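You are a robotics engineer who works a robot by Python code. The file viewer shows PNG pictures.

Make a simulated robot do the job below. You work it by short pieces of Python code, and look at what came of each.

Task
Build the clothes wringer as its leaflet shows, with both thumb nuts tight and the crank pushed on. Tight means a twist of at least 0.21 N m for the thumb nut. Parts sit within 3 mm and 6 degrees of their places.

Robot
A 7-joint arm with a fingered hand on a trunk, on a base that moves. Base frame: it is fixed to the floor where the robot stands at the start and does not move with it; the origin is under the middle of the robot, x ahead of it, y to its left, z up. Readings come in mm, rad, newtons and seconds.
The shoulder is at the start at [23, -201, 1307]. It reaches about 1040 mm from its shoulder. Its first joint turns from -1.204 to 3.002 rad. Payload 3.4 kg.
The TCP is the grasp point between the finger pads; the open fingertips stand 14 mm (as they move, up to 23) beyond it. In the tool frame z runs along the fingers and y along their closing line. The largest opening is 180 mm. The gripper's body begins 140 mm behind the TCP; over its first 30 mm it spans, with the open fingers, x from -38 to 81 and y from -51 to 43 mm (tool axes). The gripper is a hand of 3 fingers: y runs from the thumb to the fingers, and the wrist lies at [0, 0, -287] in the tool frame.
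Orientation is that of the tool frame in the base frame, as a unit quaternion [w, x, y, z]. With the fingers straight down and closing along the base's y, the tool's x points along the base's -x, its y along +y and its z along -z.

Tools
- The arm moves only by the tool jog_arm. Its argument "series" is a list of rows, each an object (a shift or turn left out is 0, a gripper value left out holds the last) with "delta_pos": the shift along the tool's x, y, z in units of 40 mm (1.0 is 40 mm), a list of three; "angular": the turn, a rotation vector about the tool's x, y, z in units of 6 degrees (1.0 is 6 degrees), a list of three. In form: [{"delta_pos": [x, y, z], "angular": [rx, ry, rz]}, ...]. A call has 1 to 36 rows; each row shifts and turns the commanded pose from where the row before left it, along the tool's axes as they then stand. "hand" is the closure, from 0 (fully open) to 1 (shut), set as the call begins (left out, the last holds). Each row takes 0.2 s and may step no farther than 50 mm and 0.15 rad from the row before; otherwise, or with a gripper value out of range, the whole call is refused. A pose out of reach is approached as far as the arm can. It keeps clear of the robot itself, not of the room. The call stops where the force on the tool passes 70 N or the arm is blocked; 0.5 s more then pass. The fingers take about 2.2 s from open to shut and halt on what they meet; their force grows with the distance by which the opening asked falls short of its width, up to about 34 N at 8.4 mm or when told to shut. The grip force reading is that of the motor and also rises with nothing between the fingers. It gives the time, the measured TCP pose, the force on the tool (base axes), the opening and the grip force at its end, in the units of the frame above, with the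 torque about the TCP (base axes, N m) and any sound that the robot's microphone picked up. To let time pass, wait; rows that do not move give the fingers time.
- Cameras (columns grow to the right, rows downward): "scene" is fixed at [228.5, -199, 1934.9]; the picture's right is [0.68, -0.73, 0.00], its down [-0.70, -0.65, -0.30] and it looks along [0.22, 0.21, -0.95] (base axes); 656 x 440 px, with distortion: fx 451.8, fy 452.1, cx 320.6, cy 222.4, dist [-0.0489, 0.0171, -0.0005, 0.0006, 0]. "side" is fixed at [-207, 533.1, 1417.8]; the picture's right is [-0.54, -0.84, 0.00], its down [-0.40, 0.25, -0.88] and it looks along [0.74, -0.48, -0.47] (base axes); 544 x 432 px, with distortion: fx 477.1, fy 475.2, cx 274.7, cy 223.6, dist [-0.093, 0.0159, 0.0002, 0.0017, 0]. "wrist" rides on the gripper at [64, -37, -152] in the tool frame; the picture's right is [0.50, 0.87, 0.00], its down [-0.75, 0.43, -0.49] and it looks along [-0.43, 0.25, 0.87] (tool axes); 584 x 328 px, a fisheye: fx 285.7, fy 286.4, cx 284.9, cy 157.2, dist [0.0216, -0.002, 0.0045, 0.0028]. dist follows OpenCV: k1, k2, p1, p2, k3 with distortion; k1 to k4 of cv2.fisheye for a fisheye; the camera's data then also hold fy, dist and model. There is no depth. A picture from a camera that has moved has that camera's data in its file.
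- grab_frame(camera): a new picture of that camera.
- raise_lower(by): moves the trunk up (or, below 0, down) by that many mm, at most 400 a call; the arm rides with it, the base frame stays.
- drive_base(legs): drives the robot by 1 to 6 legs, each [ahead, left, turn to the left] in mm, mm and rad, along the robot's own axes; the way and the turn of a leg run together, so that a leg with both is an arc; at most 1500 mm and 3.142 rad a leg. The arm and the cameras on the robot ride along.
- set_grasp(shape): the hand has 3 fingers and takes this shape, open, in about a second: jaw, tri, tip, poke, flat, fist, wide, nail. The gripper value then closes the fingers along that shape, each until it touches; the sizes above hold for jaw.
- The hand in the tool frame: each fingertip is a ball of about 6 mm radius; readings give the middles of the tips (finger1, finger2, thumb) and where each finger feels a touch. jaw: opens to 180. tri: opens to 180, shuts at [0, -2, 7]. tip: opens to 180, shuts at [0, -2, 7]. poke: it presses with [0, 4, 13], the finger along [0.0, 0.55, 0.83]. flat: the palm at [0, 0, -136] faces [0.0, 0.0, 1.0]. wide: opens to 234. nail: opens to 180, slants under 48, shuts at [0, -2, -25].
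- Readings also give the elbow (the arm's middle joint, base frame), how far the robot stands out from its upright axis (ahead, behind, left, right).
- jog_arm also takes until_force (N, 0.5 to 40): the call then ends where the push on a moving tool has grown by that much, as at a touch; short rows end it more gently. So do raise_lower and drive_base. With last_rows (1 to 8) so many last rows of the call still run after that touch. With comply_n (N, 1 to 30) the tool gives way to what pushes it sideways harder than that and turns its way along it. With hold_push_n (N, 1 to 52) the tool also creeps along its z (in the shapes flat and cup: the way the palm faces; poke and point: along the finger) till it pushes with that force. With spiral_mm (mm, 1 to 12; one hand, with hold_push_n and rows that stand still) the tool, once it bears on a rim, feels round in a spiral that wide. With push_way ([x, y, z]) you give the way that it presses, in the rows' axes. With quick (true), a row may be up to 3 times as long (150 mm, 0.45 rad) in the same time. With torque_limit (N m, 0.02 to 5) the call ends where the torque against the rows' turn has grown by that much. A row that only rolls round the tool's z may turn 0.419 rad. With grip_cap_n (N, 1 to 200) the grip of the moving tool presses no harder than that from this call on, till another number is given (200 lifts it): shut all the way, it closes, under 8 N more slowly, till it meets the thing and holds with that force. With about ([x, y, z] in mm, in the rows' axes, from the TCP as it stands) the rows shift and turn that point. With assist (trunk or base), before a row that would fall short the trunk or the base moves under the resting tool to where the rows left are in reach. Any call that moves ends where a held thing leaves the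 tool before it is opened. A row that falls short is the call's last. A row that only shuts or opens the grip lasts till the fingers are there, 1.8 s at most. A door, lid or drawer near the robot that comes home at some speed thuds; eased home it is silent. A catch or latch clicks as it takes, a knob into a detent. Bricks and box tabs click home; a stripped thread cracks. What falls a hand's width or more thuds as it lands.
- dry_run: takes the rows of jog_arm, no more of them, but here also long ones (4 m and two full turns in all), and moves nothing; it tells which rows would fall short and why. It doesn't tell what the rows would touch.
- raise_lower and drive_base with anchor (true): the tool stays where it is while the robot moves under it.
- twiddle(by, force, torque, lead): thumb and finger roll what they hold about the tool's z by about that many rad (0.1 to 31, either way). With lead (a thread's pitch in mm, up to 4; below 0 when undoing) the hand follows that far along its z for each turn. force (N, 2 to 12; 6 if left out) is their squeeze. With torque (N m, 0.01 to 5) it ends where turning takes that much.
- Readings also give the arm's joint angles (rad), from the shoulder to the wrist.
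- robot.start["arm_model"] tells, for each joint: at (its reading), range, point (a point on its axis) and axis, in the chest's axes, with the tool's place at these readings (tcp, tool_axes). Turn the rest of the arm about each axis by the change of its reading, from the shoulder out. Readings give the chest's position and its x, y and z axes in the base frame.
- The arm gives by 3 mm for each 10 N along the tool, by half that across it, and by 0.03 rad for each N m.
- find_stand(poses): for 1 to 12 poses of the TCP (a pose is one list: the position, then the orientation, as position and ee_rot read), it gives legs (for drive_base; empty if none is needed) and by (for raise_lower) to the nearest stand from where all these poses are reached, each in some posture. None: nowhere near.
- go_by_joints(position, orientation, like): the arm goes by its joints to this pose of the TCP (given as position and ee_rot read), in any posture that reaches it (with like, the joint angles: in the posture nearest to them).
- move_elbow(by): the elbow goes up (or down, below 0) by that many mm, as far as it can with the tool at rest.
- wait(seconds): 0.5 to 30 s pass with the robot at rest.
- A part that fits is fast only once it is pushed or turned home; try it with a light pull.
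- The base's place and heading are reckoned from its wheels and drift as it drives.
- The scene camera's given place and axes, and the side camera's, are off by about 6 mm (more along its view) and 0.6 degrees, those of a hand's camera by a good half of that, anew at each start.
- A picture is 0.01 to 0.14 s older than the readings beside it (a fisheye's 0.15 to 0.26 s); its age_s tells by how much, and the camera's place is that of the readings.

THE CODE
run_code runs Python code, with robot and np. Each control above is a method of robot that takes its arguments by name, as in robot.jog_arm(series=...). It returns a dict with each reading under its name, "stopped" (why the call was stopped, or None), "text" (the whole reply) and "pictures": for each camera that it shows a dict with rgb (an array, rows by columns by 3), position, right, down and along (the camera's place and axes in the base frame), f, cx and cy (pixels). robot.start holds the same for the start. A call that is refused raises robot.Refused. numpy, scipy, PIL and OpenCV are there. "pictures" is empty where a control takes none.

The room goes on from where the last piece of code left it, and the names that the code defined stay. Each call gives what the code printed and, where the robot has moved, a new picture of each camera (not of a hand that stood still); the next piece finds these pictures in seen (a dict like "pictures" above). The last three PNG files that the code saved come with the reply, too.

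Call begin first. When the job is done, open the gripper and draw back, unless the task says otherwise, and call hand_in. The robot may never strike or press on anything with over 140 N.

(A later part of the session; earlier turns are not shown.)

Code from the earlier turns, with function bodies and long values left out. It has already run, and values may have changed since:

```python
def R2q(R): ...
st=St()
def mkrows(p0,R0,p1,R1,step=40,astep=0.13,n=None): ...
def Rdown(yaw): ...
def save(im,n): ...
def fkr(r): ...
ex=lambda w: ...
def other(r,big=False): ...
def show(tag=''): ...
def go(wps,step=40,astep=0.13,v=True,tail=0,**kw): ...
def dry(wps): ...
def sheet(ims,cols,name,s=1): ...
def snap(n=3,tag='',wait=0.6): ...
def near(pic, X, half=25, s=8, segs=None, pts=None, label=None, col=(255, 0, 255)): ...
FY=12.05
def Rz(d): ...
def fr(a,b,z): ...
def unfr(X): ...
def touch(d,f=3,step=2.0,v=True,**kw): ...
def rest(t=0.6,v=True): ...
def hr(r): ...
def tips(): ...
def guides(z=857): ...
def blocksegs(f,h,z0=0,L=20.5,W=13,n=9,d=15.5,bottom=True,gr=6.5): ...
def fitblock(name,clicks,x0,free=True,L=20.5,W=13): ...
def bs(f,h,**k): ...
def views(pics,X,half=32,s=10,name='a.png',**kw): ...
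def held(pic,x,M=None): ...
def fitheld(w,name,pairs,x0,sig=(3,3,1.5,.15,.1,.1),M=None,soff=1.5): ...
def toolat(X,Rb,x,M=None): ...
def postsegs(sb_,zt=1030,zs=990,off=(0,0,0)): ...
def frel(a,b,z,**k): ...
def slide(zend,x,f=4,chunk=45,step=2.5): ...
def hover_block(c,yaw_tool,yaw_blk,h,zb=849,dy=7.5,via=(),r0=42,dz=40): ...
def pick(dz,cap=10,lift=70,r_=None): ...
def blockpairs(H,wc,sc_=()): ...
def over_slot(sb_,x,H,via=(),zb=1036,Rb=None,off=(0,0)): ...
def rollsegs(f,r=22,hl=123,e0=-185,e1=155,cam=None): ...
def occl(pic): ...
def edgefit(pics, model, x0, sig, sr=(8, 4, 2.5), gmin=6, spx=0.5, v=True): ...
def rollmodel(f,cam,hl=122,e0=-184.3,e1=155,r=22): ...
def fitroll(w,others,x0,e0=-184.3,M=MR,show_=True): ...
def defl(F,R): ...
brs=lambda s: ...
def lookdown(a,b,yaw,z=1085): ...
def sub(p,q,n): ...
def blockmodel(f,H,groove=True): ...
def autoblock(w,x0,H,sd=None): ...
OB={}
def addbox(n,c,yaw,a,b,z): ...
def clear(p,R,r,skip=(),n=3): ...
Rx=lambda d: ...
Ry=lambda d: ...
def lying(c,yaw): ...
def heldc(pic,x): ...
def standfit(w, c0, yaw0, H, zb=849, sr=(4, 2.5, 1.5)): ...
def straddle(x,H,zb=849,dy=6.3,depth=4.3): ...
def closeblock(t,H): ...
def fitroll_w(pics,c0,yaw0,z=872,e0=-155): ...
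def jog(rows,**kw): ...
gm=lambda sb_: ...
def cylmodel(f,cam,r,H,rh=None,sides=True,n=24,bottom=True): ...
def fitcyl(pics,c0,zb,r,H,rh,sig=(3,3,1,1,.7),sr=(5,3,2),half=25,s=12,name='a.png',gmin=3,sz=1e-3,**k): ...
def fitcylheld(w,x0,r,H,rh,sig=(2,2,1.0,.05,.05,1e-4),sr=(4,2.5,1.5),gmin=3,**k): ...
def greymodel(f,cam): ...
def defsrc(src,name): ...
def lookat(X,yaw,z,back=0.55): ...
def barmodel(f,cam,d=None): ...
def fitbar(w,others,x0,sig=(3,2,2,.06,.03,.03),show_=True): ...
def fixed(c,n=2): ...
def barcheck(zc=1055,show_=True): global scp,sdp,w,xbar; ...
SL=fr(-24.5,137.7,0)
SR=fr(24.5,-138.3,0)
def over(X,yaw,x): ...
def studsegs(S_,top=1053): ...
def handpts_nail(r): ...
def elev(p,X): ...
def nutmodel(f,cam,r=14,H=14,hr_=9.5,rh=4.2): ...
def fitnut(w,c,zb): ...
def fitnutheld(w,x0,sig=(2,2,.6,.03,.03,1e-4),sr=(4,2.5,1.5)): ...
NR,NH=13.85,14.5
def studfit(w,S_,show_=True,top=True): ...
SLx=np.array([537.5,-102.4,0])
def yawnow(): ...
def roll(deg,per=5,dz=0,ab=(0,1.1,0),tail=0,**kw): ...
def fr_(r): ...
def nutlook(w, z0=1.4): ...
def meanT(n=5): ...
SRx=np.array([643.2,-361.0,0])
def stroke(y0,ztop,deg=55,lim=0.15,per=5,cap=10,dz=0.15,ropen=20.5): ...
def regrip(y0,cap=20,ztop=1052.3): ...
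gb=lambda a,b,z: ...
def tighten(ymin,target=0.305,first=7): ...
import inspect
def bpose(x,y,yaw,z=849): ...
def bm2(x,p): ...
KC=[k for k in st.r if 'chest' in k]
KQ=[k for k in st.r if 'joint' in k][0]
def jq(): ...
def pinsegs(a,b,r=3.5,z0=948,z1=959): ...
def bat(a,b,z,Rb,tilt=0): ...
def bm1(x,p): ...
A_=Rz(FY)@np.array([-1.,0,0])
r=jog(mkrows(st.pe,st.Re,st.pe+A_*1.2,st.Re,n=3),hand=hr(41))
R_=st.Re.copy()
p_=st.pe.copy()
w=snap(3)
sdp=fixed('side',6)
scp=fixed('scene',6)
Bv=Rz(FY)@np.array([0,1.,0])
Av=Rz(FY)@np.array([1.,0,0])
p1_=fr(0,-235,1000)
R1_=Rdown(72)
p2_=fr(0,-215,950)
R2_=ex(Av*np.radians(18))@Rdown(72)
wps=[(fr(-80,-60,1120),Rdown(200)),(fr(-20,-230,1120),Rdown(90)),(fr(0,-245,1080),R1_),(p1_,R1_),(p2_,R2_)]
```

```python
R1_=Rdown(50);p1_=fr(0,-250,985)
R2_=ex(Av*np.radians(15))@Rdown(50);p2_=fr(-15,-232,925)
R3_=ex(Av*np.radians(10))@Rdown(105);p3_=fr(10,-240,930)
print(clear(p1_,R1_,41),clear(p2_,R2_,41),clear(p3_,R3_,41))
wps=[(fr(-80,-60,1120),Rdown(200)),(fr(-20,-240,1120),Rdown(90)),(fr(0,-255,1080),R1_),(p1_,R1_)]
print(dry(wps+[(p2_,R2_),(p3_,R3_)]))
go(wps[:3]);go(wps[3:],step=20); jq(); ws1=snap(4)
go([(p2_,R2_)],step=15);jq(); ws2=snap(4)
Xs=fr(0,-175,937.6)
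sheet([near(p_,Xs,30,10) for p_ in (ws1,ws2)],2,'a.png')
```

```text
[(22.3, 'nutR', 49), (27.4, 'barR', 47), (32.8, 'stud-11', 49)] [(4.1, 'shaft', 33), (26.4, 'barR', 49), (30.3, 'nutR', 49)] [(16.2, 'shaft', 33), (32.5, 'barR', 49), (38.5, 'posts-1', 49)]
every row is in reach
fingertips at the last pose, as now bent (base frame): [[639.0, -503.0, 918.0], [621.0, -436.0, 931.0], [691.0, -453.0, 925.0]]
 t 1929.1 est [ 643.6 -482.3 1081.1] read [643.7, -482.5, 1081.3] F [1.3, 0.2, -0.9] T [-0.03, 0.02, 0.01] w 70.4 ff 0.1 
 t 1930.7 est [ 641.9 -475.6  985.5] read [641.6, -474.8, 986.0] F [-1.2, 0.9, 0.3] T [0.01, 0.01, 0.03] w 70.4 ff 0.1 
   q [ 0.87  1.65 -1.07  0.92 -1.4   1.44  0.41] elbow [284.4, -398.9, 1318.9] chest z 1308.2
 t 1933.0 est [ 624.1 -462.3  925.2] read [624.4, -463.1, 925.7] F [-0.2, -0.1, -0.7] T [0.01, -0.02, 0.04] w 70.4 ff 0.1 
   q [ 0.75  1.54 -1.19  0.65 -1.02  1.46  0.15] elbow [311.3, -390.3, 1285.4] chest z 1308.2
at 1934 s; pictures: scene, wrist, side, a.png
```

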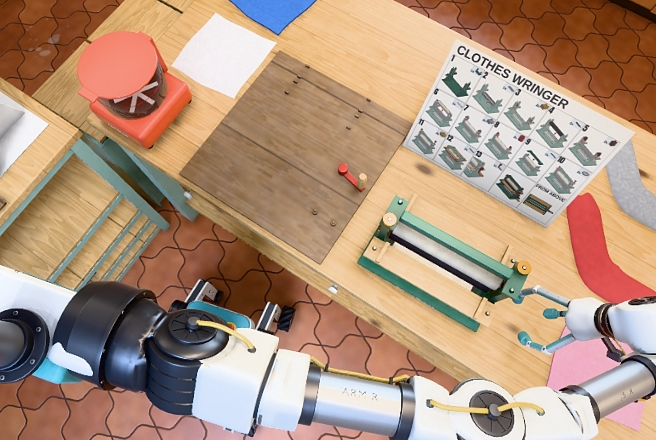

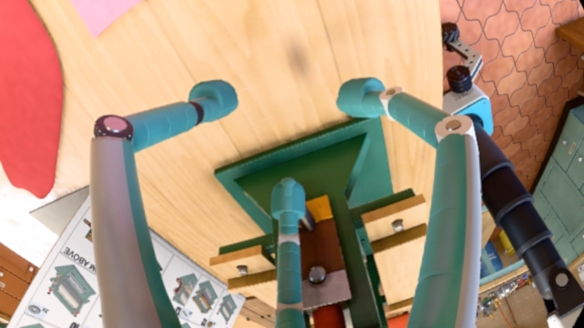

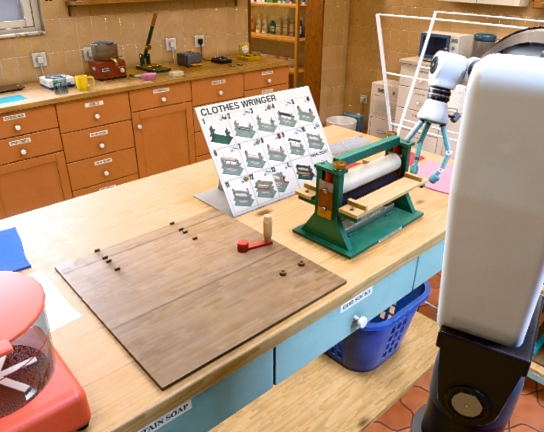

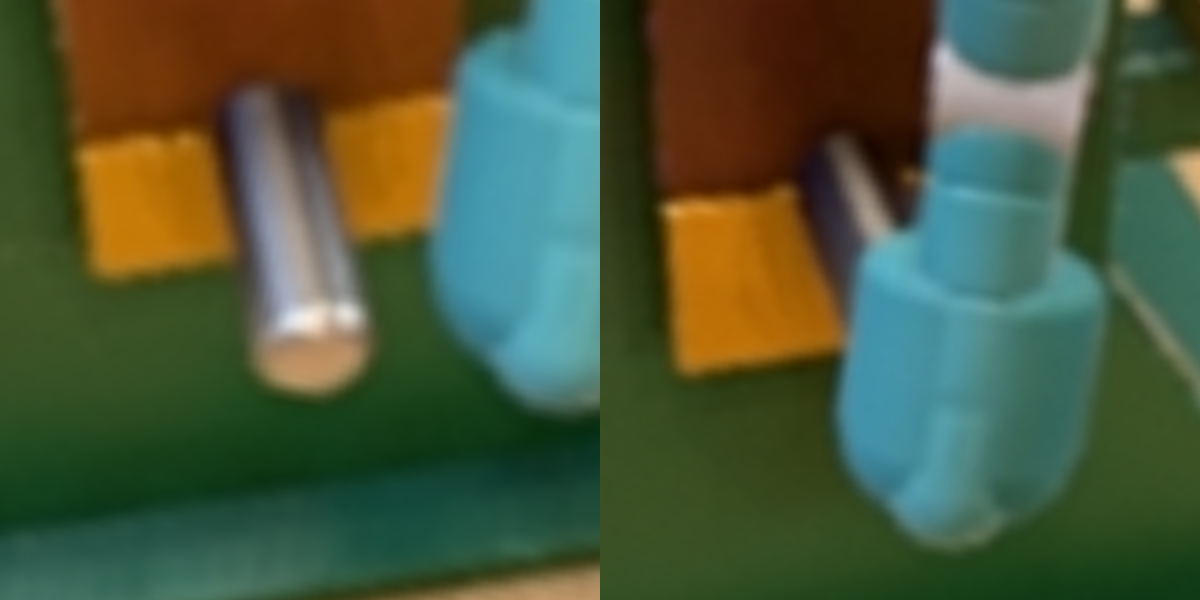

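```python
go([(fr(-10,-255,935),ex(Av*np.radians(10))@Rdown(55)),(fr(10,-250,935),R3_)],step=15);jq(); ws3=snap(4)
go([(fr(0,-255,960),Rdown(140))],step=15);jq(); ws4=snap(4)
src='''
def shaftmodel(x,p,F=None):
    F=fr if F is None else F
    a,z,bt,r=x[:4];o=F(a,bt,z);ax=F(a,bt+1,z)-o;d=p['position']-o;d=d-ax*(ax@d);D=np.linalg.norm(d);d/=D;e=np.cross(ax,d);al=np.arccos(r/D)
    S=[[o+r*(d*np.cos(al)+s*e*np.sin(al))+ax*t for t in np.linspace(3,27,9)] for s in(-1,1)]
    S.append([o+(r-0.8)*(-d*np.cos(u)+e*np.sin(u)) for u in np.linspace(-1.1,1.1,9)])
    return S
'''
defsrc(src,'shaftmodel')
sp_=[ws1,ws3,ws4]
xs_=edgefit(sp_,shaftmodel,[0,937.6,-182,6],[1,1,2,1],sr=(4,2.5,1.5),gmin=4);print(xs_)
sheet([near(p_,Xs,28,9,segs=shaftmodel(xs_,p_)) for p_ in sp_]+[near(p_,Xs,28,9) for p_ in sp_],3,'a.png')
```

```text
t 1935.9 est [ 652.2 -474.3  935.2] read [652.6, -474.1, 935.7] F [0.3, 0.2, 0.5] T [0.01, 0.03, 0.02] w 70.4 ff 0.0 
   q [ 0.87  1.47 -1.1   0.55 -1.28  1.5  -0.78] elbow [331.1, -372.0, 1274.4] chest z 1308.1
 t 1938.1 est [ 643.1 -481.2  960.4] read [642.9, -480.7, 961.1] F [-0.8, -0.1, -0.5] T [-0.02, 0.03, 0.03] w 70.4 ff 0.0 
   q [ 0.85  1.63 -1.11  0.89 -1.37  1.38 -1.18] elbow [296.3, -401.7, 1314.4] chest z 1308.1
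n [24, 23, 24] med px 0.25
[   0.802  939.049 -184.299    4.707]
at 1939 s; pictures: scene, wrist, side, a.png
```

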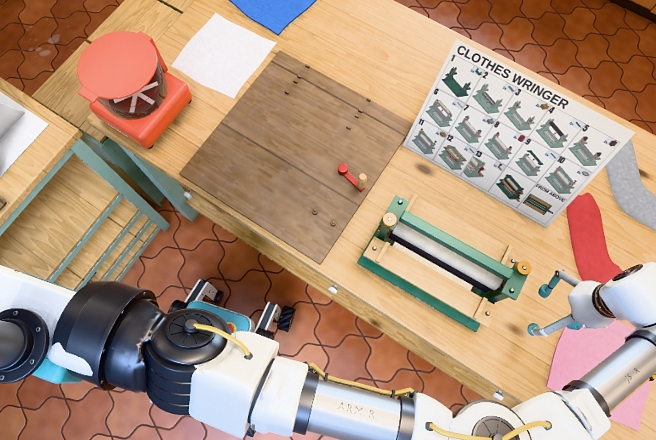

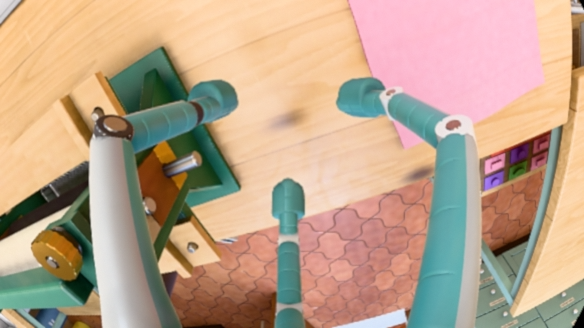

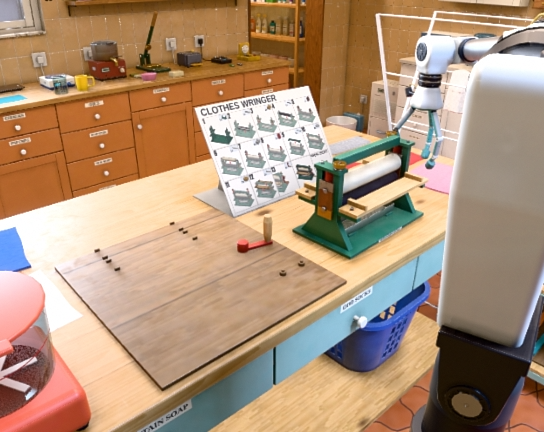

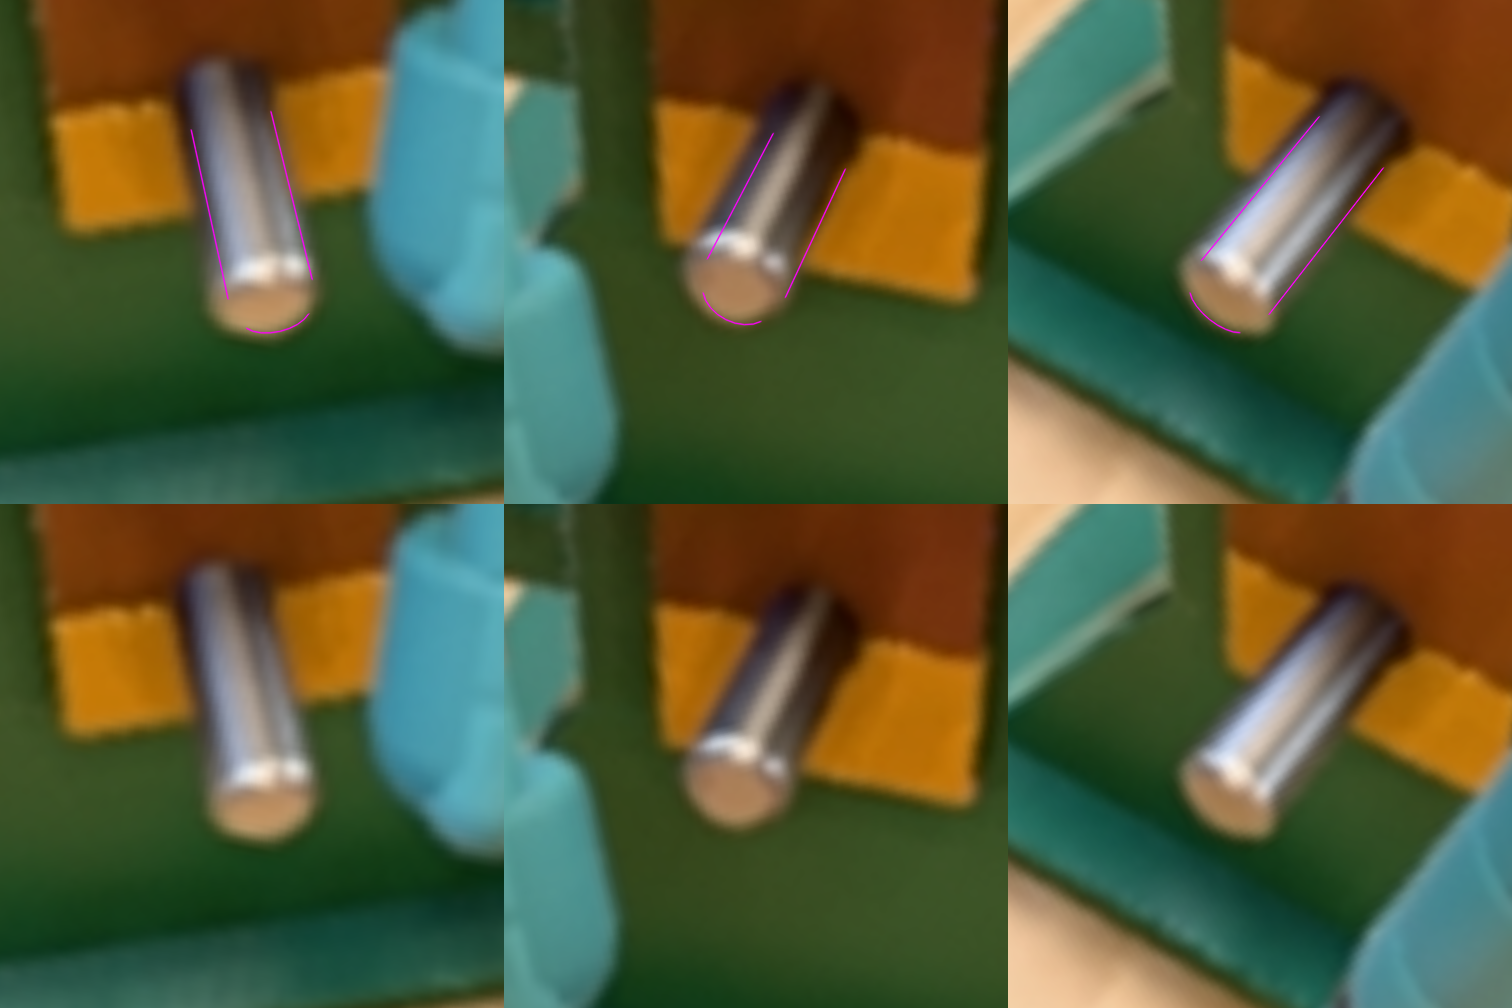

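```python
src='''
def nray(p,X,half,s,x,y):
    near(p,X,half,s);_,o,r,dn,s=near.last;d=o+r*x/s+dn*y/s-p['position'];return p['position'],d/np.linalg.norm(d)
def meet(rays):
    A=np.zeros((3,3));b=np.zeros(3)
    for o,d in rays: M=np.eye(3)-np.outer(d,d);A+=M;b+=M@o
    X=np.linalg.solve(A,b);return X,[round(float(np.linalg.norm(np.cross(X-o,d))),2) for o,d in rays]
def shaftsegs(x,p,F=None):
    F=fr if F is None else F
    a,z,bt,r=x[:4];ax=F(a,bt+1,z)-F(a,bt,z)
    return shaftmodel(x,p,F)[:2]+[circ(F(a,bt,z),r-1.2,ax,24),circ(F(a,bt+1.2,z),r,ax,24),circ(F(a,-151,z),r,ax,24)]
'''
defsrc(src,'nray')
X_,e_=meet([nray(ws1,Xs,28,9,263,305),nray(ws3,Xs,28,9,234,288),nray(ws4,Xs,28,9,220,301)]);print(unfr(X_),e_)
u_=unfr(X_);xs_=np.array([u_[0],u_[2],u_[1],6.0])
sheet([near(p_,Xs,28,9,segs=shaftsegs(xs_,p_)) for p_ in sp_]+[near(p_,Xs,28,9,segs=shaftsegs([0,937.6,-183,6],p_)) for p_ in sp_],3,'a.png')
```

```text
[   0.18  -182.031  937.556] [0.31, 0.45, 0.48]
at 1939 s; pictures: a.png
```

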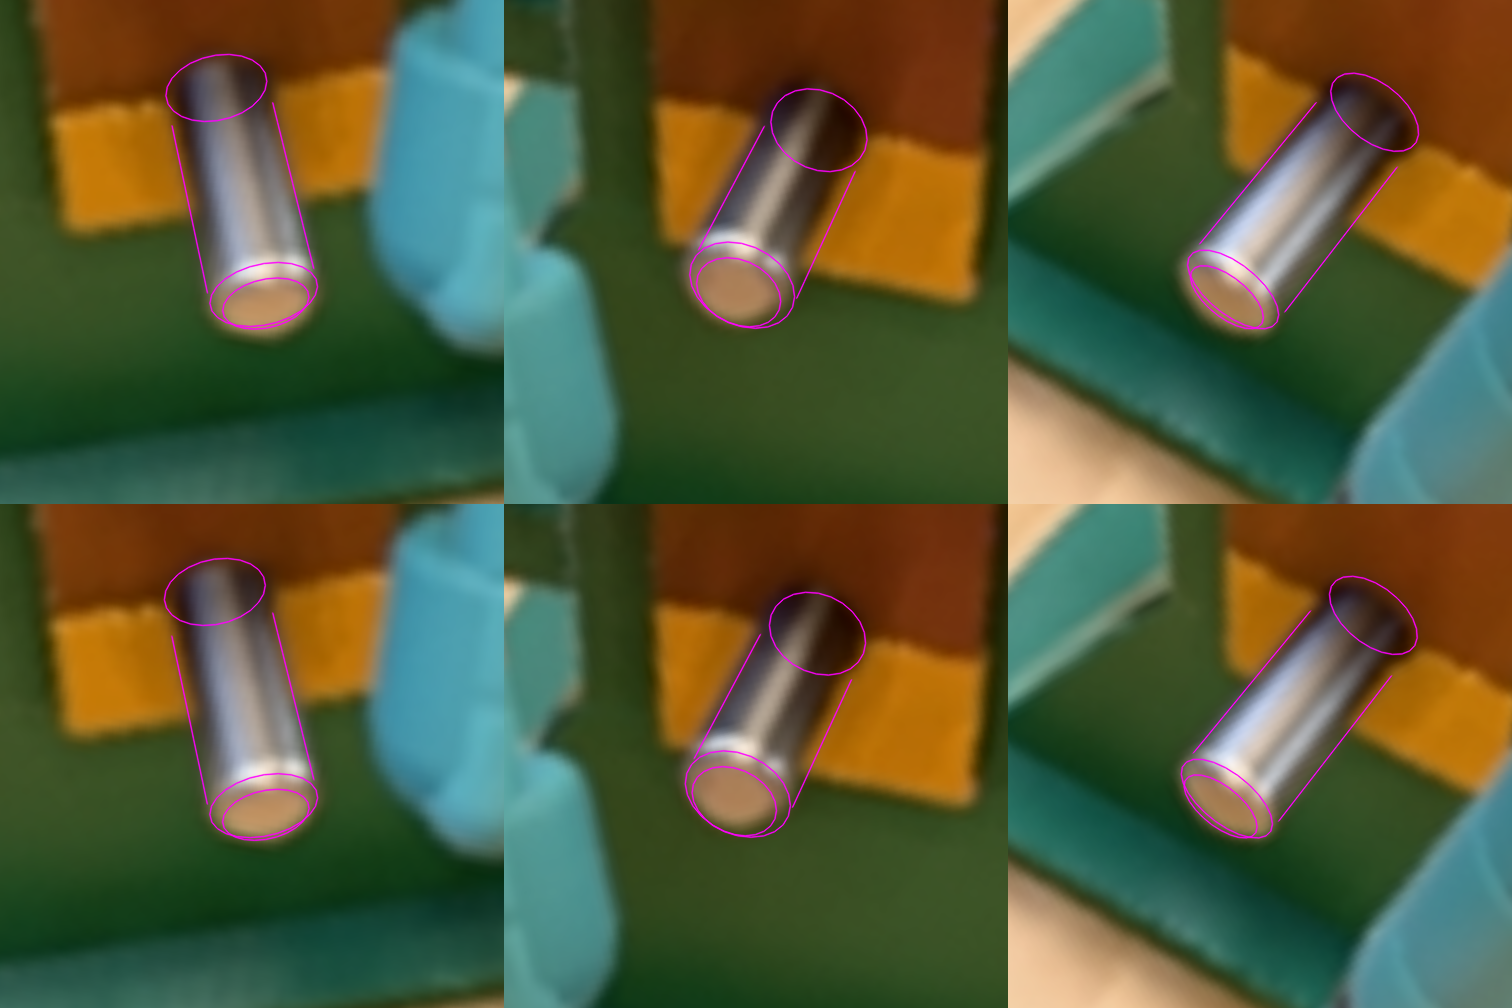

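```python
go([(fr(0,-260,1115),Rdown(150))],step=25); jq()
go([(fr(-70,-150,1120),Rdown(160))]); jq()
if st.r[KQ][0]<1.25:
    r=robot.move_elbow(by=float(1305-st.r['elbow'][2])); other(r,big=False); jq()
for b_ in (-60,40,140,240):
    go([(fr(-60,b_,1120),Rdown(170))],v=False); jq()
```

```text
t 1940.6 est [ 644.3 -486.2 1114.9] read [644.3, -486.0, 1114.8] F [-0.8, 0.0, 0.1] T [0.01, 0.01, -0.02] w 70.4 ff 0.0 
   q [ 1.06  1.59 -0.69  0.83 -1.81  1.83 -1.39] elbow [299.9, -394.6, 1322.6] chest z 1308.1
 t 1942.7 est [ 553.1 -393.  1119.8] read [553.8, -392.7, 1119.3] F [0.5, -0.6, -0.1] T [0.0, 0.0, 0.03] w 70.4 ff 0.2 
   q [ 1.12  1.92 -1.03  1.46 -1.44  1.68 -1.19] elbow [195.9, -429.2, 1367.9] chest z 1304.6
   q [ 1.65  1.85 -1.32  1.45 -1.64  1.87 -1.18] elbow [209.9, -430.3, 1306.3] chest z 1302.3
   q [ 1.61  1.82 -1.31  1.67 -1.55  1.85 -1.09] elbow [221.4, -428.5, 1308.5] chest z 1303.8
   q [ 1.62  1.73 -1.32  1.87 -1.5   1.84 -0.8 ] elbow [252.2, -418.5, 1312.3] chest z 1304.4
   q [ 1.59  1.56 -1.28  2.   -1.45  1.84 -0.5 ] elbow [310.4, -389.6, 1312.7] chest z 1303.2
   q [ 1.57  1.34 -1.26  2.06 -1.44  1.83 -0.21] elbow [382.4, -336.9, 1315.8] chest z 1308.5
at 1949 s; pictures: scene, wrist, side
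```

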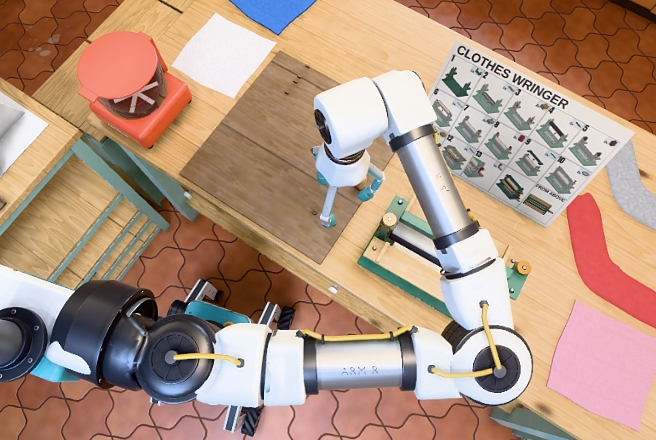

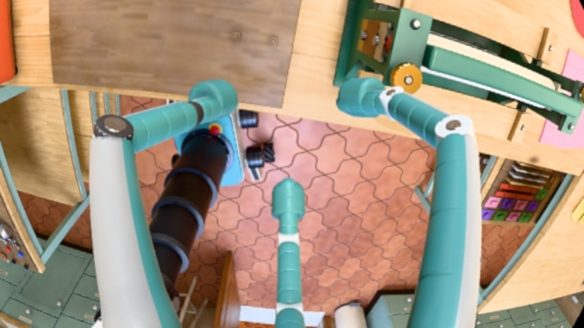

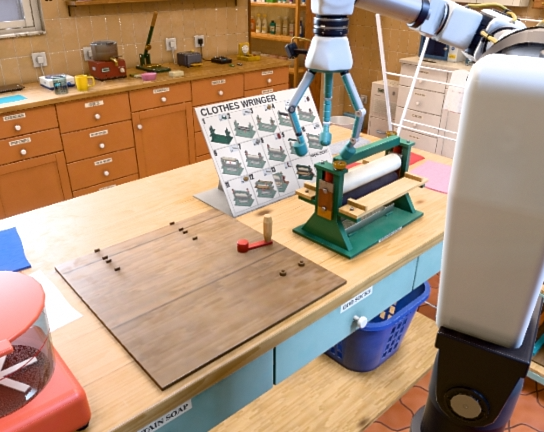

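```python
go([(np.array([560,80,1080.]),Rdown(177)),(np.array([623,80,960.]),Rdown(177))],step=30); wc1=snap(4); jq()
go([(np.array([623,80,960.]),Rdown(250))]); wc2=snap(4)
go([(np.array([610,150,960.]),Rdown(270)),(np.array([590,175,890.]),Rdown(270))],step=20); wc3=snap(4)
go([(np.array([610,160,965.]),Rdown(230)),(np.array([700,110,965.]),Rdown(130)),(np.array([705,100,905.]),Rdown(130))],step=20); wc4=snap(4); jq()
Xc=np.array([622,60,880.])
sheet([near(p_,Xc,62,6) for p_ in (wc1,wc2,wc3,wc4)],2,'a.png')
```

```text
t 1951.7 est [622.9  80.3 959.8] read [622.8, 81.1, 959.6] F [-0.1, 0.0, -0.1] T [-0.02, -0.01, -0.03] w 70.4 ff 0.1 
   q [ 1.36  0.99 -1.4   1.56 -1.7   1.56 -0.51] elbow [455.6, -234.5, 1258.2] chest z 1305.7
 t 1955.4 est [623.2  80.3 959.5] read [623.4, 80.8, 958.9] F [-0.1, -0.3, 0.1] T [0.01, -0.01, 0.06] w 70.4 ff 0.0 
 t 1958.1 est [590.5 174.8 889.3] read [591.2, 174.6, 888.2] F [-0.5, 0.3, 0.3] T [-0.02, 0.02, 0.0] w 70.4 ff 0.0 
 t 1964.1 est [704.6  99.3 905.2] read [704.4, 99.0, 905.3] F [0.1, 0.4, 0.6] T [-0.01, 0.02, 0.01] w 70.4 ff 0.0 
   q [ 1.29  0.82 -1.36  1.18 -1.76  1.49  0.1 ] elbow [477.5, -173.5, 1229.2] chest z 1307.3
at 1965 s; pictures: scene, wrist, side, a.png
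```

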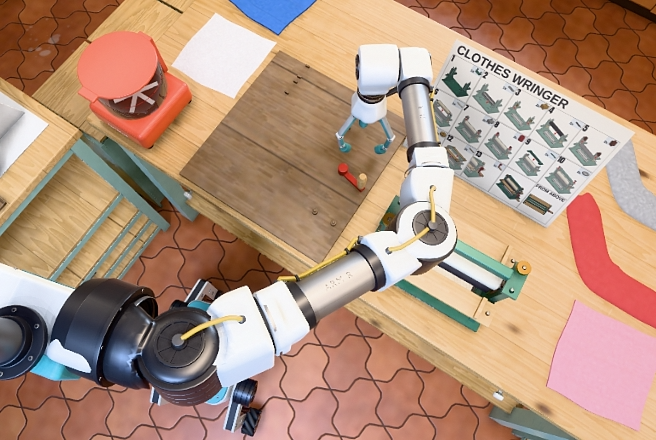

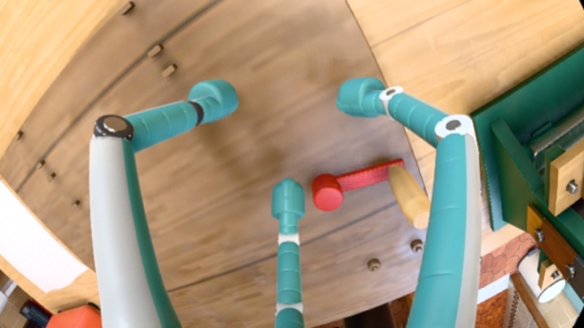

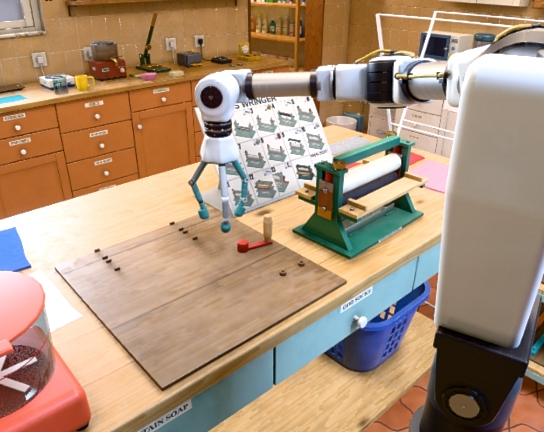

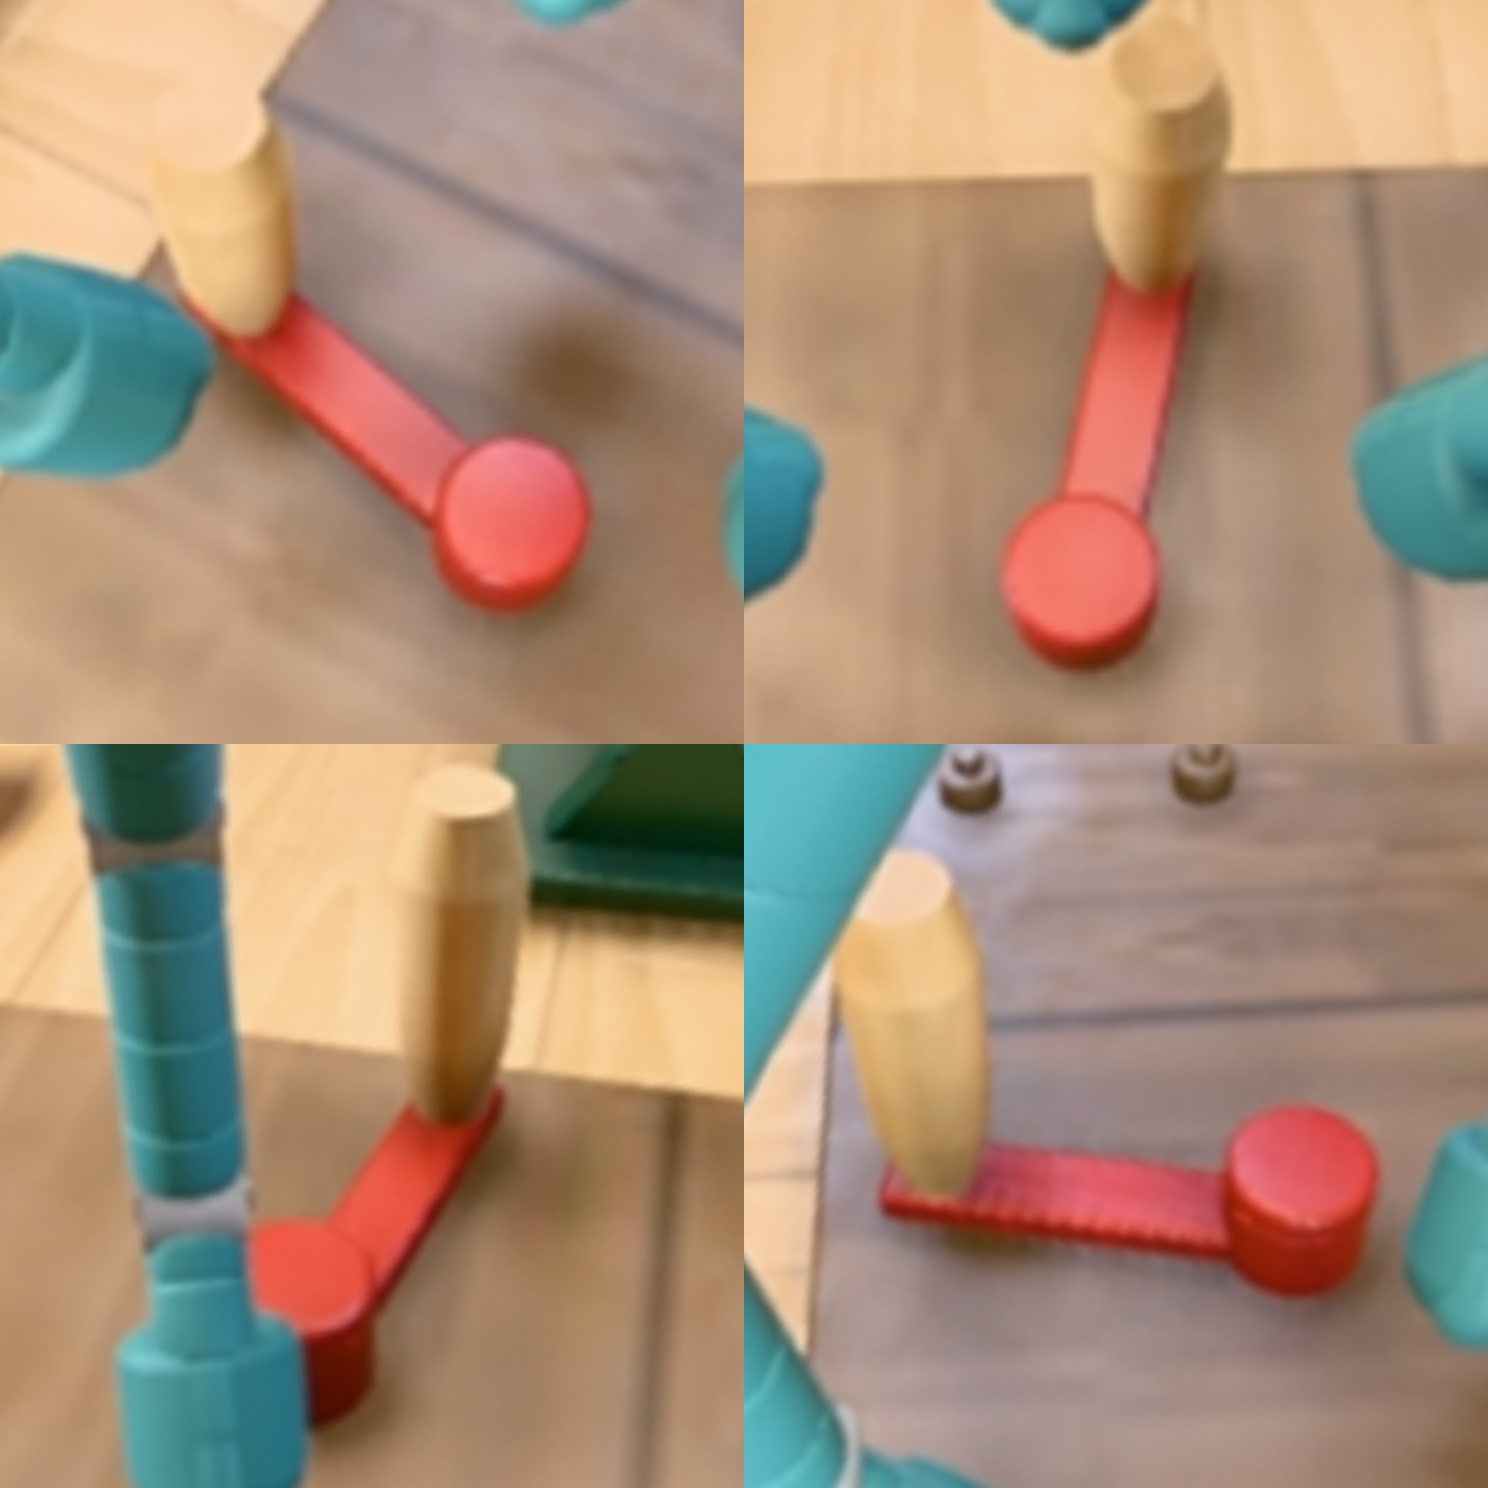

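```python
src='''
def crankmodel(f,cam,d,handle=True,bottom=True):
    # crank frame: origin on the hub's open face, a towards the handle, z along the handle
    r,H,aw,az,al,hd,hz,hr_=d;o=f(0,0,0);ax=f(0,0,1)-o
    dd=cam-o;dd=dd-ax*(ax@dd);D=np.linalg.norm(dd);dd/=D;e=np.cross(ax,dd);A=np.arccos(min(r/D,0.9))
    S=[circ(f(0,0,H-0.5),r-0.3,ax,24)]
    if bottom: S.append([o+r*(dd*np.cos(u)+e*np.sin(u))+ax*0.5 for u in np.linspace(-A*.85,A*.85,9)])
    for s in(-1,1): S.append(sub(f(r+6,s*aw,az),f(hd-14,s*aw,az),10))
    if handle: S.append(circ(f(hd,0,hz),hr_,ax,16))
    return S
'''
defsrc(src,'crankmodel')
cp_=[wc1,wc2,wc3,wc4]
Xh_,e_=meet([nray(wc1,Xc,62,6,513,512),nray(wc2,Xc,62,6,1081-744,567),nray(wc4,Xc,62,6,1302-744,1165-744)]);print(Xh_,e_)
Xt_,e_=meet([nray(wc3,Xc,62,6,463,793-744),nray(wc2,Xc,62,6,1162-744,65),nray(wc4,Xc,62,6,902-744,888-744)]);print(Xt_,e_)
d_c=Xt_-Xh_;print(np.hypot(*d_c[:2]),np.degrees(np.arctan2(d_c[1],d_c[0])))
def cm(x,p): return crankmodel(bpose(*x[:3]),p['position'],x[3:])
xc=np.array([Xh_[0],Xh_[1],np.degrees(np.arctan2(d_c[1],d_c[0])),12,Xh_[2]-849,7,6,70,np.hypot(*d_c[:2]),Xt_[2]-849,7.5])
xc=edgefit(cp_,cm,xc,[1,1,2,1,1,1,3,1,1,1,1],sr=(4,2.5,1.5),gmin=4);print(xc)
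sheet([near(p_,Xc,62,6,segs=cm(xc,p_),col=(0,255,255)) for p_ in cp_],2,'a.png')
```

```text
[623.498  91.867 872.383] [0.46, 0.2, 0.3]
[619.128  28.308 924.467] [0.47, 0.5, 0.09]
63.70848377250978 -93.93355269765543
n [59, 63, 45, 61] med px 0.25
[623.56   92.17  -93.797  12.658  24.548   7.162   7.678  70.     64.547  75.473   8.033]
at 1965 s; pictures: a.png
```

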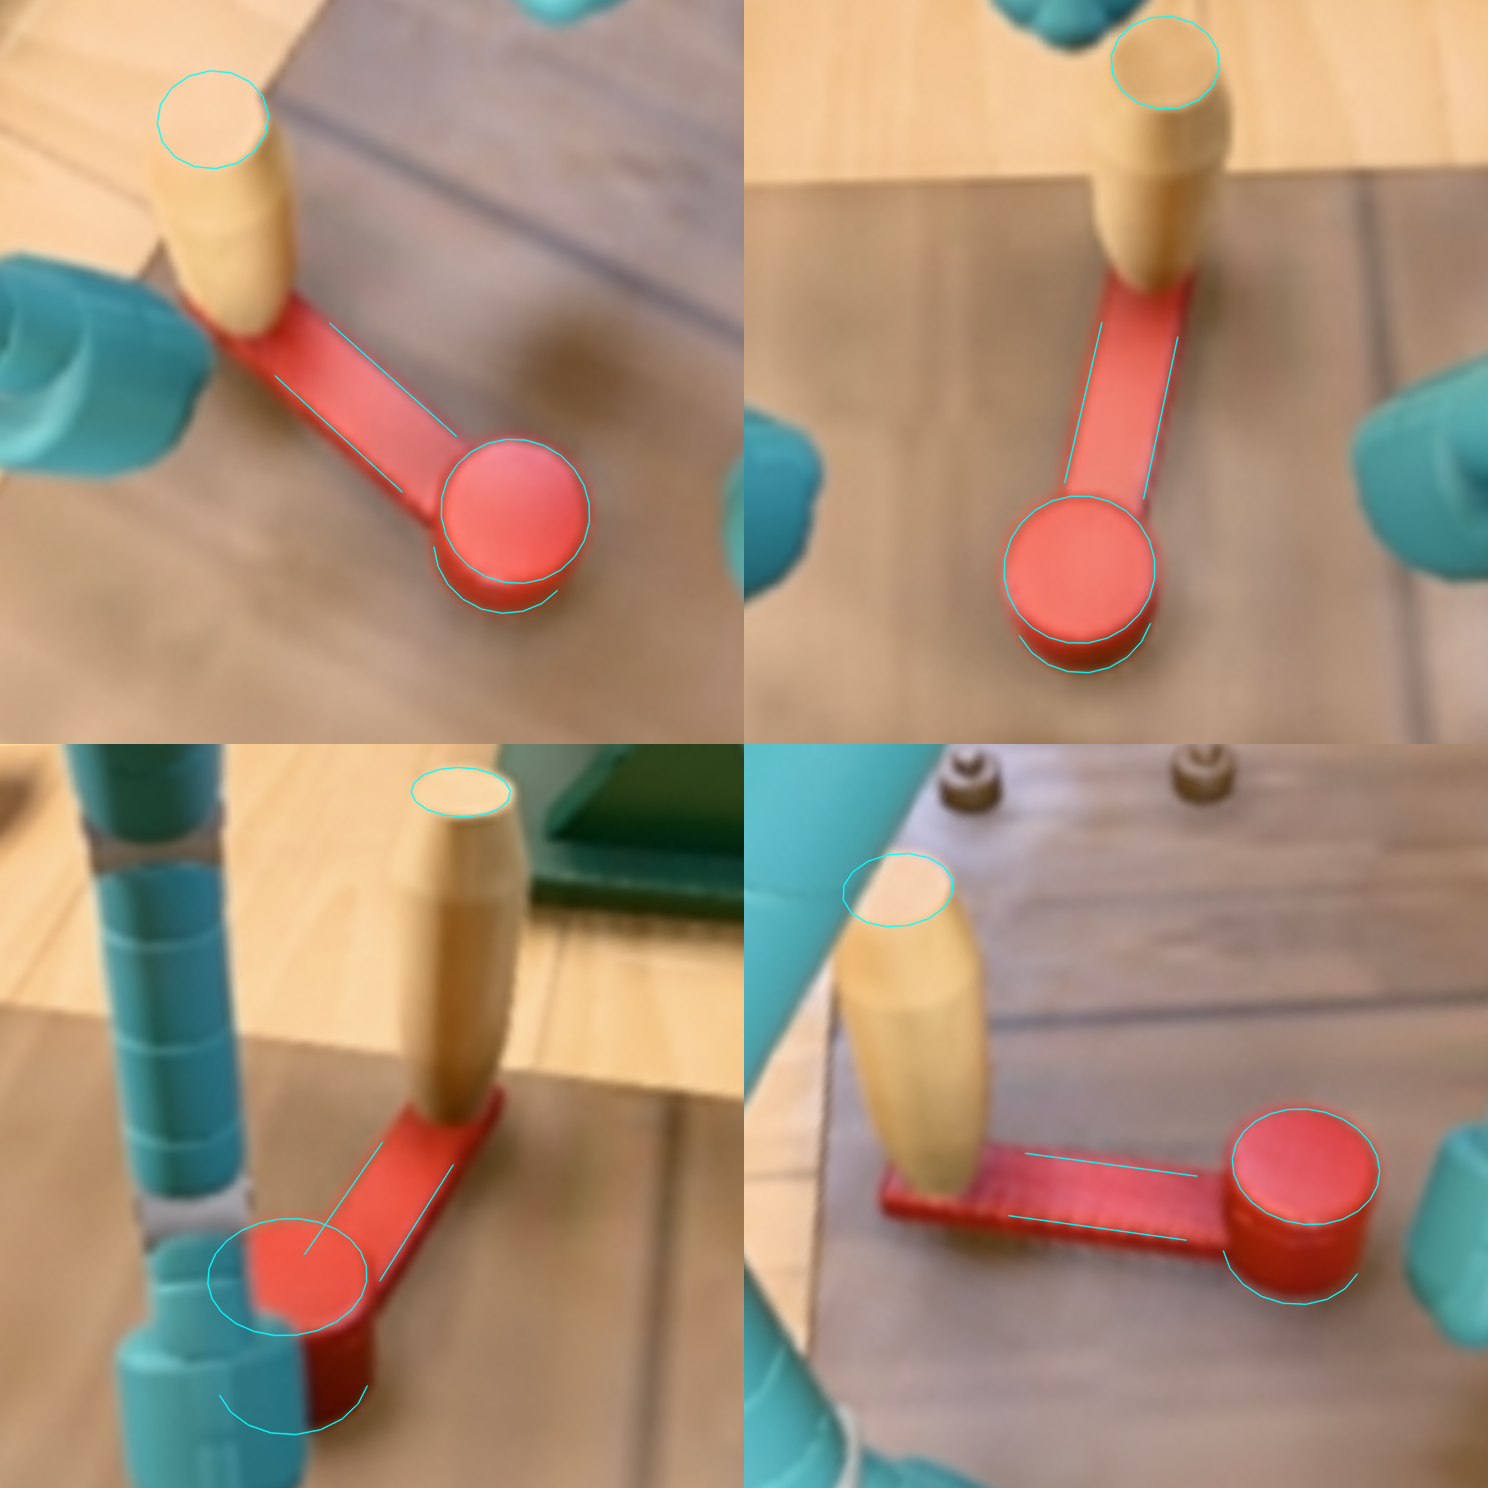

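```python
RbP=Rz(xc[2]);RbC=np.c_[[0,0,-1.],Av,-Bv]
def finalR(yaw): return RbC@RbP.T@Rdown(yaw)
r_now=dict(st.r)
def atstand(da,db,dz=0,dh=0):
    r=dict(r_now);c=np.array(r_now[KC[0]]);b=np.r_[r_now['robot x, y, heading'][:2],0]
    r[KC[0]]=b+Av*da+Bv*db+Rz(dh)@(c-b)+[0,0,dz];r[KC[1]]=np.array(r_now[KC[1]])@Rz(dh).T;return r
keep=st.r
for da,db,dz in ((0,-330,0),(0,-400,0),(0,-400,-120),(0,-480,-100)):
    for yaw in (176.2,296.2):
        st.r=atstand(da,db,dz)
        o=postures(fr(0,-215,937.6),finalR(yaw),40,mar=0.1);o=[t for t in o if t[2][2]>1000]
        o.sort(key=lambda t:-t[0]);print(da,db,dz,yaw,len(o))
        for m_,q_,e_ in o[:4]: print('     ',round(m_,2),q_.round(2),e_.round())
st.r=keep
for yaw in (176.2,296.2):
    R_=finalR(yaw)
    f_=robot.find_stand(poses=[list(map(float,np.r_[fr(0,b_,937.6),R2q(R_)])) for b_ in(-180,-240)]);print(f_['text'] if isinstance(f_,dict) else f_)
```

```text
0 -330 0 176.2 15
      0.16 [ 0.55  1.19 -1.52  0.77  0.18  1.85 -2.5 ] [ 416. -651. 1160.]
      0.15 [ 0.72  1.2  -1.83  0.8   0.31  1.86 -2.56] [ 428. -648. 1175.]
      0.14 [ 0.32  1.12 -1.    0.71 -0.08  1.87 -2.37] [ 396. -648. 1129.]
      0.13 [ 0.97  1.18 -2.28  0.85  0.5   1.88 -2.67] [ 448. -638. 1194.]
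0 -330 0 296.2 17
      0.15 [ 0.51  1.18 -1.44  0.76  0.15  1.85  1.71] [ 413. -651. 1156.]
      0.15 [ 0.48  1.17 -1.37  0.76  0.12  1.85  1.73] [ 410. -651. 1152.]
      0.15 [ 0.46  1.17 -1.34  0.75  0.1   1.85  1.74] [ 409. -651. 1150.]
      0.15 [ 0.69  1.2  -1.77  0.8   0.29  1.85  1.64] [ 426. -649. 1172.]
0 -400 0 176.2 18
      0.4 [ 0.46  1.24 -1.36  1.07  0.12  1.61 -2.48] [ 419. -736. 1174.]
      0.4 [ 0.63  1.26 -1.61  1.09  0.21  1.61 -2.54] [ 430. -733. 1187.]
      0.37 [ 0.14  1.13 -0.76  1.01 -0.16  1.63 -2.31] [ 388. -733. 1129.]
      0.36 [ 0.11  1.1  -0.67  1.   -0.22  1.64 -2.27] [ 383. -731. 1120.]
0 -400 0 296.2 18
      0.39 [ 0.28  1.2  -1.05  1.04 -0.01  1.61  1.79] [ 404. -737. 1153.]
      0.31 [ 1.07  1.24 -2.26  1.14  0.42  1.64  1.51] [ 461. -718. 1218.]
      0.3 [ 1.08  1.24 -2.26  1.14  0.42  1.64  1.51] [ 461. -717. 1218.]
      0.27 [ 1.1   1.24 -2.3   1.14  0.44  1.64  1.5 ] [ 463. -716. 1220.]
0 -400 -120 176.2 12
      0.49 [-0.14  1.39 -0.47  1.36 -0.02  1.51 -2.22] [ 375. -780. 1100.]
      0.49 [-0.14  1.38 -0.46  1.36 -0.03  1.51 -2.22] [ 375. -780. 1100.]
      0.49 [ 1.09  1.5  -1.91  1.4   0.2   1.52 -2.4 ] [ 405. -773. 1152.]
      0.49 [ 1.23  1.5  -2.07  1.41  0.21  1.52 -2.41] [ 407. -772. 1155.]
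0 -400 -120 296.2 8
      0.5 [ 0.33  1.49 -1.09  1.39  0.12  1.51  1.85] [ 394. -777. 1135.]
      0.49 [ 0.6   1.5  -1.38  1.39  0.15  1.51  1.82] [ 399. -775. 1142.]
      0.49 [ 1.02  1.5  -1.84  1.4   0.19  1.52  1.79] [ 404. -773. 1150.]
      0.47 [-0.22  1.25 -0.21  1.32 -0.21  1.54  2.12] [ 357. -774. 1056.]
0 -480 -100 176.2 15
      0.7 [ 0.1   1.38 -0.78  1.53  0.02  1.3  -2.28] [ 406. -850. 1117.]
      0.65 [-0.16  1.15 -0.25  1.46 -0.3   1.36 -2.02] [ 369. -839. 1041.]
      0.65 [-0.16  1.15 -0.25  1.46 -0.3   1.36 -2.02] [ 369. -839. 1041.]
      0.64 [ 0.38  1.43 -1.13  1.55  0.11  1.3  -2.36] [ 417. -848. 1137.]
0 -480 -100 296.2 10
      0.7 [ 0.63  1.45 -1.41  1.56  0.15  1.3   1.79] [ 424. -845. 1147.]
      0.7 [ 0.01  1.35 -0.65  1.52 -0.03  1.31  1.94] [ 400. -850. 1106.]
      0.7 [-0.02  1.33 -0.59  1.51 -0.05  1.31  1.96] [ 396. -850. 1100.]
      0.66 [ 1.07  1.45 -1.91  1.57  0.22  1.31  1.74] [ 434. -841. 1162.]
legs: [[0.0, -375.0, 0.0]]
by: -100.0
legs: [[0.0, -300.0, 0.0]]
by: -300.0
at 1965 s; pictures: scene, wrist, side
```

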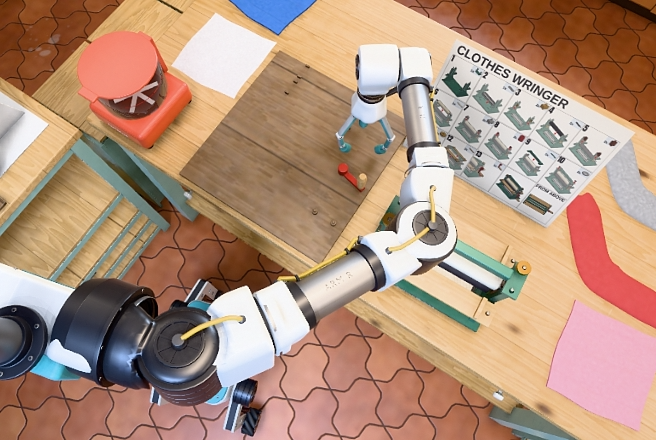

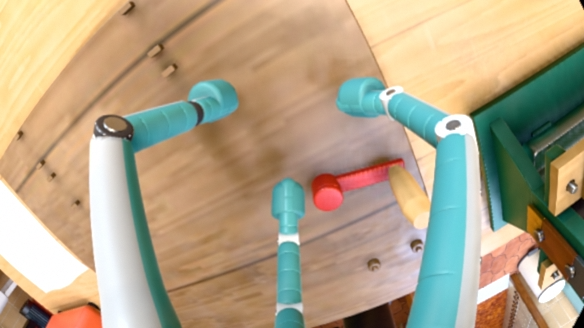

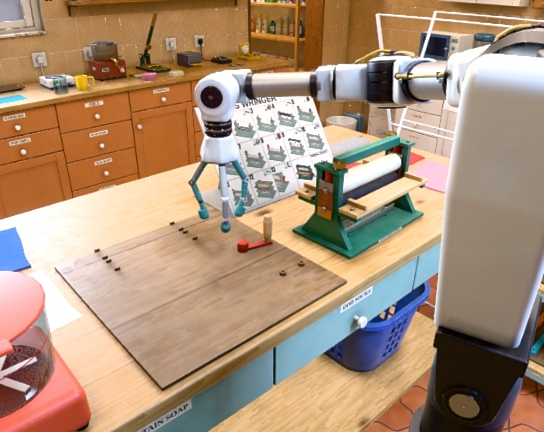

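```python
print(SL,SR,SLx,SRx,unfr(SL),NR,NH)
```

```text
    d=np.array([x[0]-0.3,x[1]-0.9,0]);q=st.pe+st.Re@np.clip(0.7*d,-1.5,1.5);q[2]=max(1054.6,ztop+1.8)
    go([(q,Rdown(y0))],v=False,astep=0.02)
    r=jog([{}],hand=1,grip_cap_n=cap);f0=r['contact_force']
    r=roll(deg,per=per,dz=dz,torque_limit=lim)
    print('nut',x.round(2),'F0',f0,'| yaw %.0f z %.1f'%(yawnow(),st.pe[2]),fr_(r),'STOP' if r['stopped'] else '',[l for l in r['text'].split('\n') if 'sound' in l or 'heard' in l])
    return r

[ 537.293 -102.449    0.   ] [ 642.832 -362.138    0.   ] [ 537.5 -102.4    0. ] [ 643.2 -361.     0. ] [-24.5 137.7   0. ] 13.85 14.5
at 1965 s; pictures: none, as the robot has not moved
```

```python
go([(np.array([700,100,1000.]),Rdown(130)),(np.array([600,0,1120.]),Rdown(200)),(np.array([537.4,-102.4,1120.]),Rdown(255))],step=30); jq()
other(robot.set_grasp(shape='tri')); jog([{}],hand=hr(23),grip_cap_n=22)
go([over([537.4,-102.4,1068],255,np.array([0,1.1,0]))],step=10)
w=snap(3);nutlook.d=-1;x=nutlook(w,z0=st.pe[2]-1052.3);print(x, st.pe+st.Re@x[:3]); tips()
save(near(w,[537.4,-102.4,1052],35,10,segs=nutlook.segs),'a.png')
```

```text
t 1969.6 est [ 536.7 -101.6 1119.3] read [536.6, -101.3, 1119.1] F [-0.6, 0.2, 0.4] T [0.03, 0.03, -0.01] w 70.4 ff 0.1 
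   q [ 1.48  1.5  -1.19  1.9  -1.49  1.83 -2.03] elbow [331.5, -376.6, 1314.1] chest z 1309.2
 t 1975.1 est [ 536.6 -102.3 1068. ] read [537.1, -102.5, 1068.0] F [0.1, 0.4, 0.3] T [0.01, -0.01, 0.01] w 33.7 ff 0.1 
[-0.57   0.259 15.645 -1.185] [ 536.715 -102.873 1052.355]
   tips [[19.9, 11.6, 7.5], [-20.3, 11.2, 7.3], [0.5, -22.6, 7.1]] touch None w 33.7 ff 0.0
at 1976 s; pictures: scene, wrist, side, a.png
```

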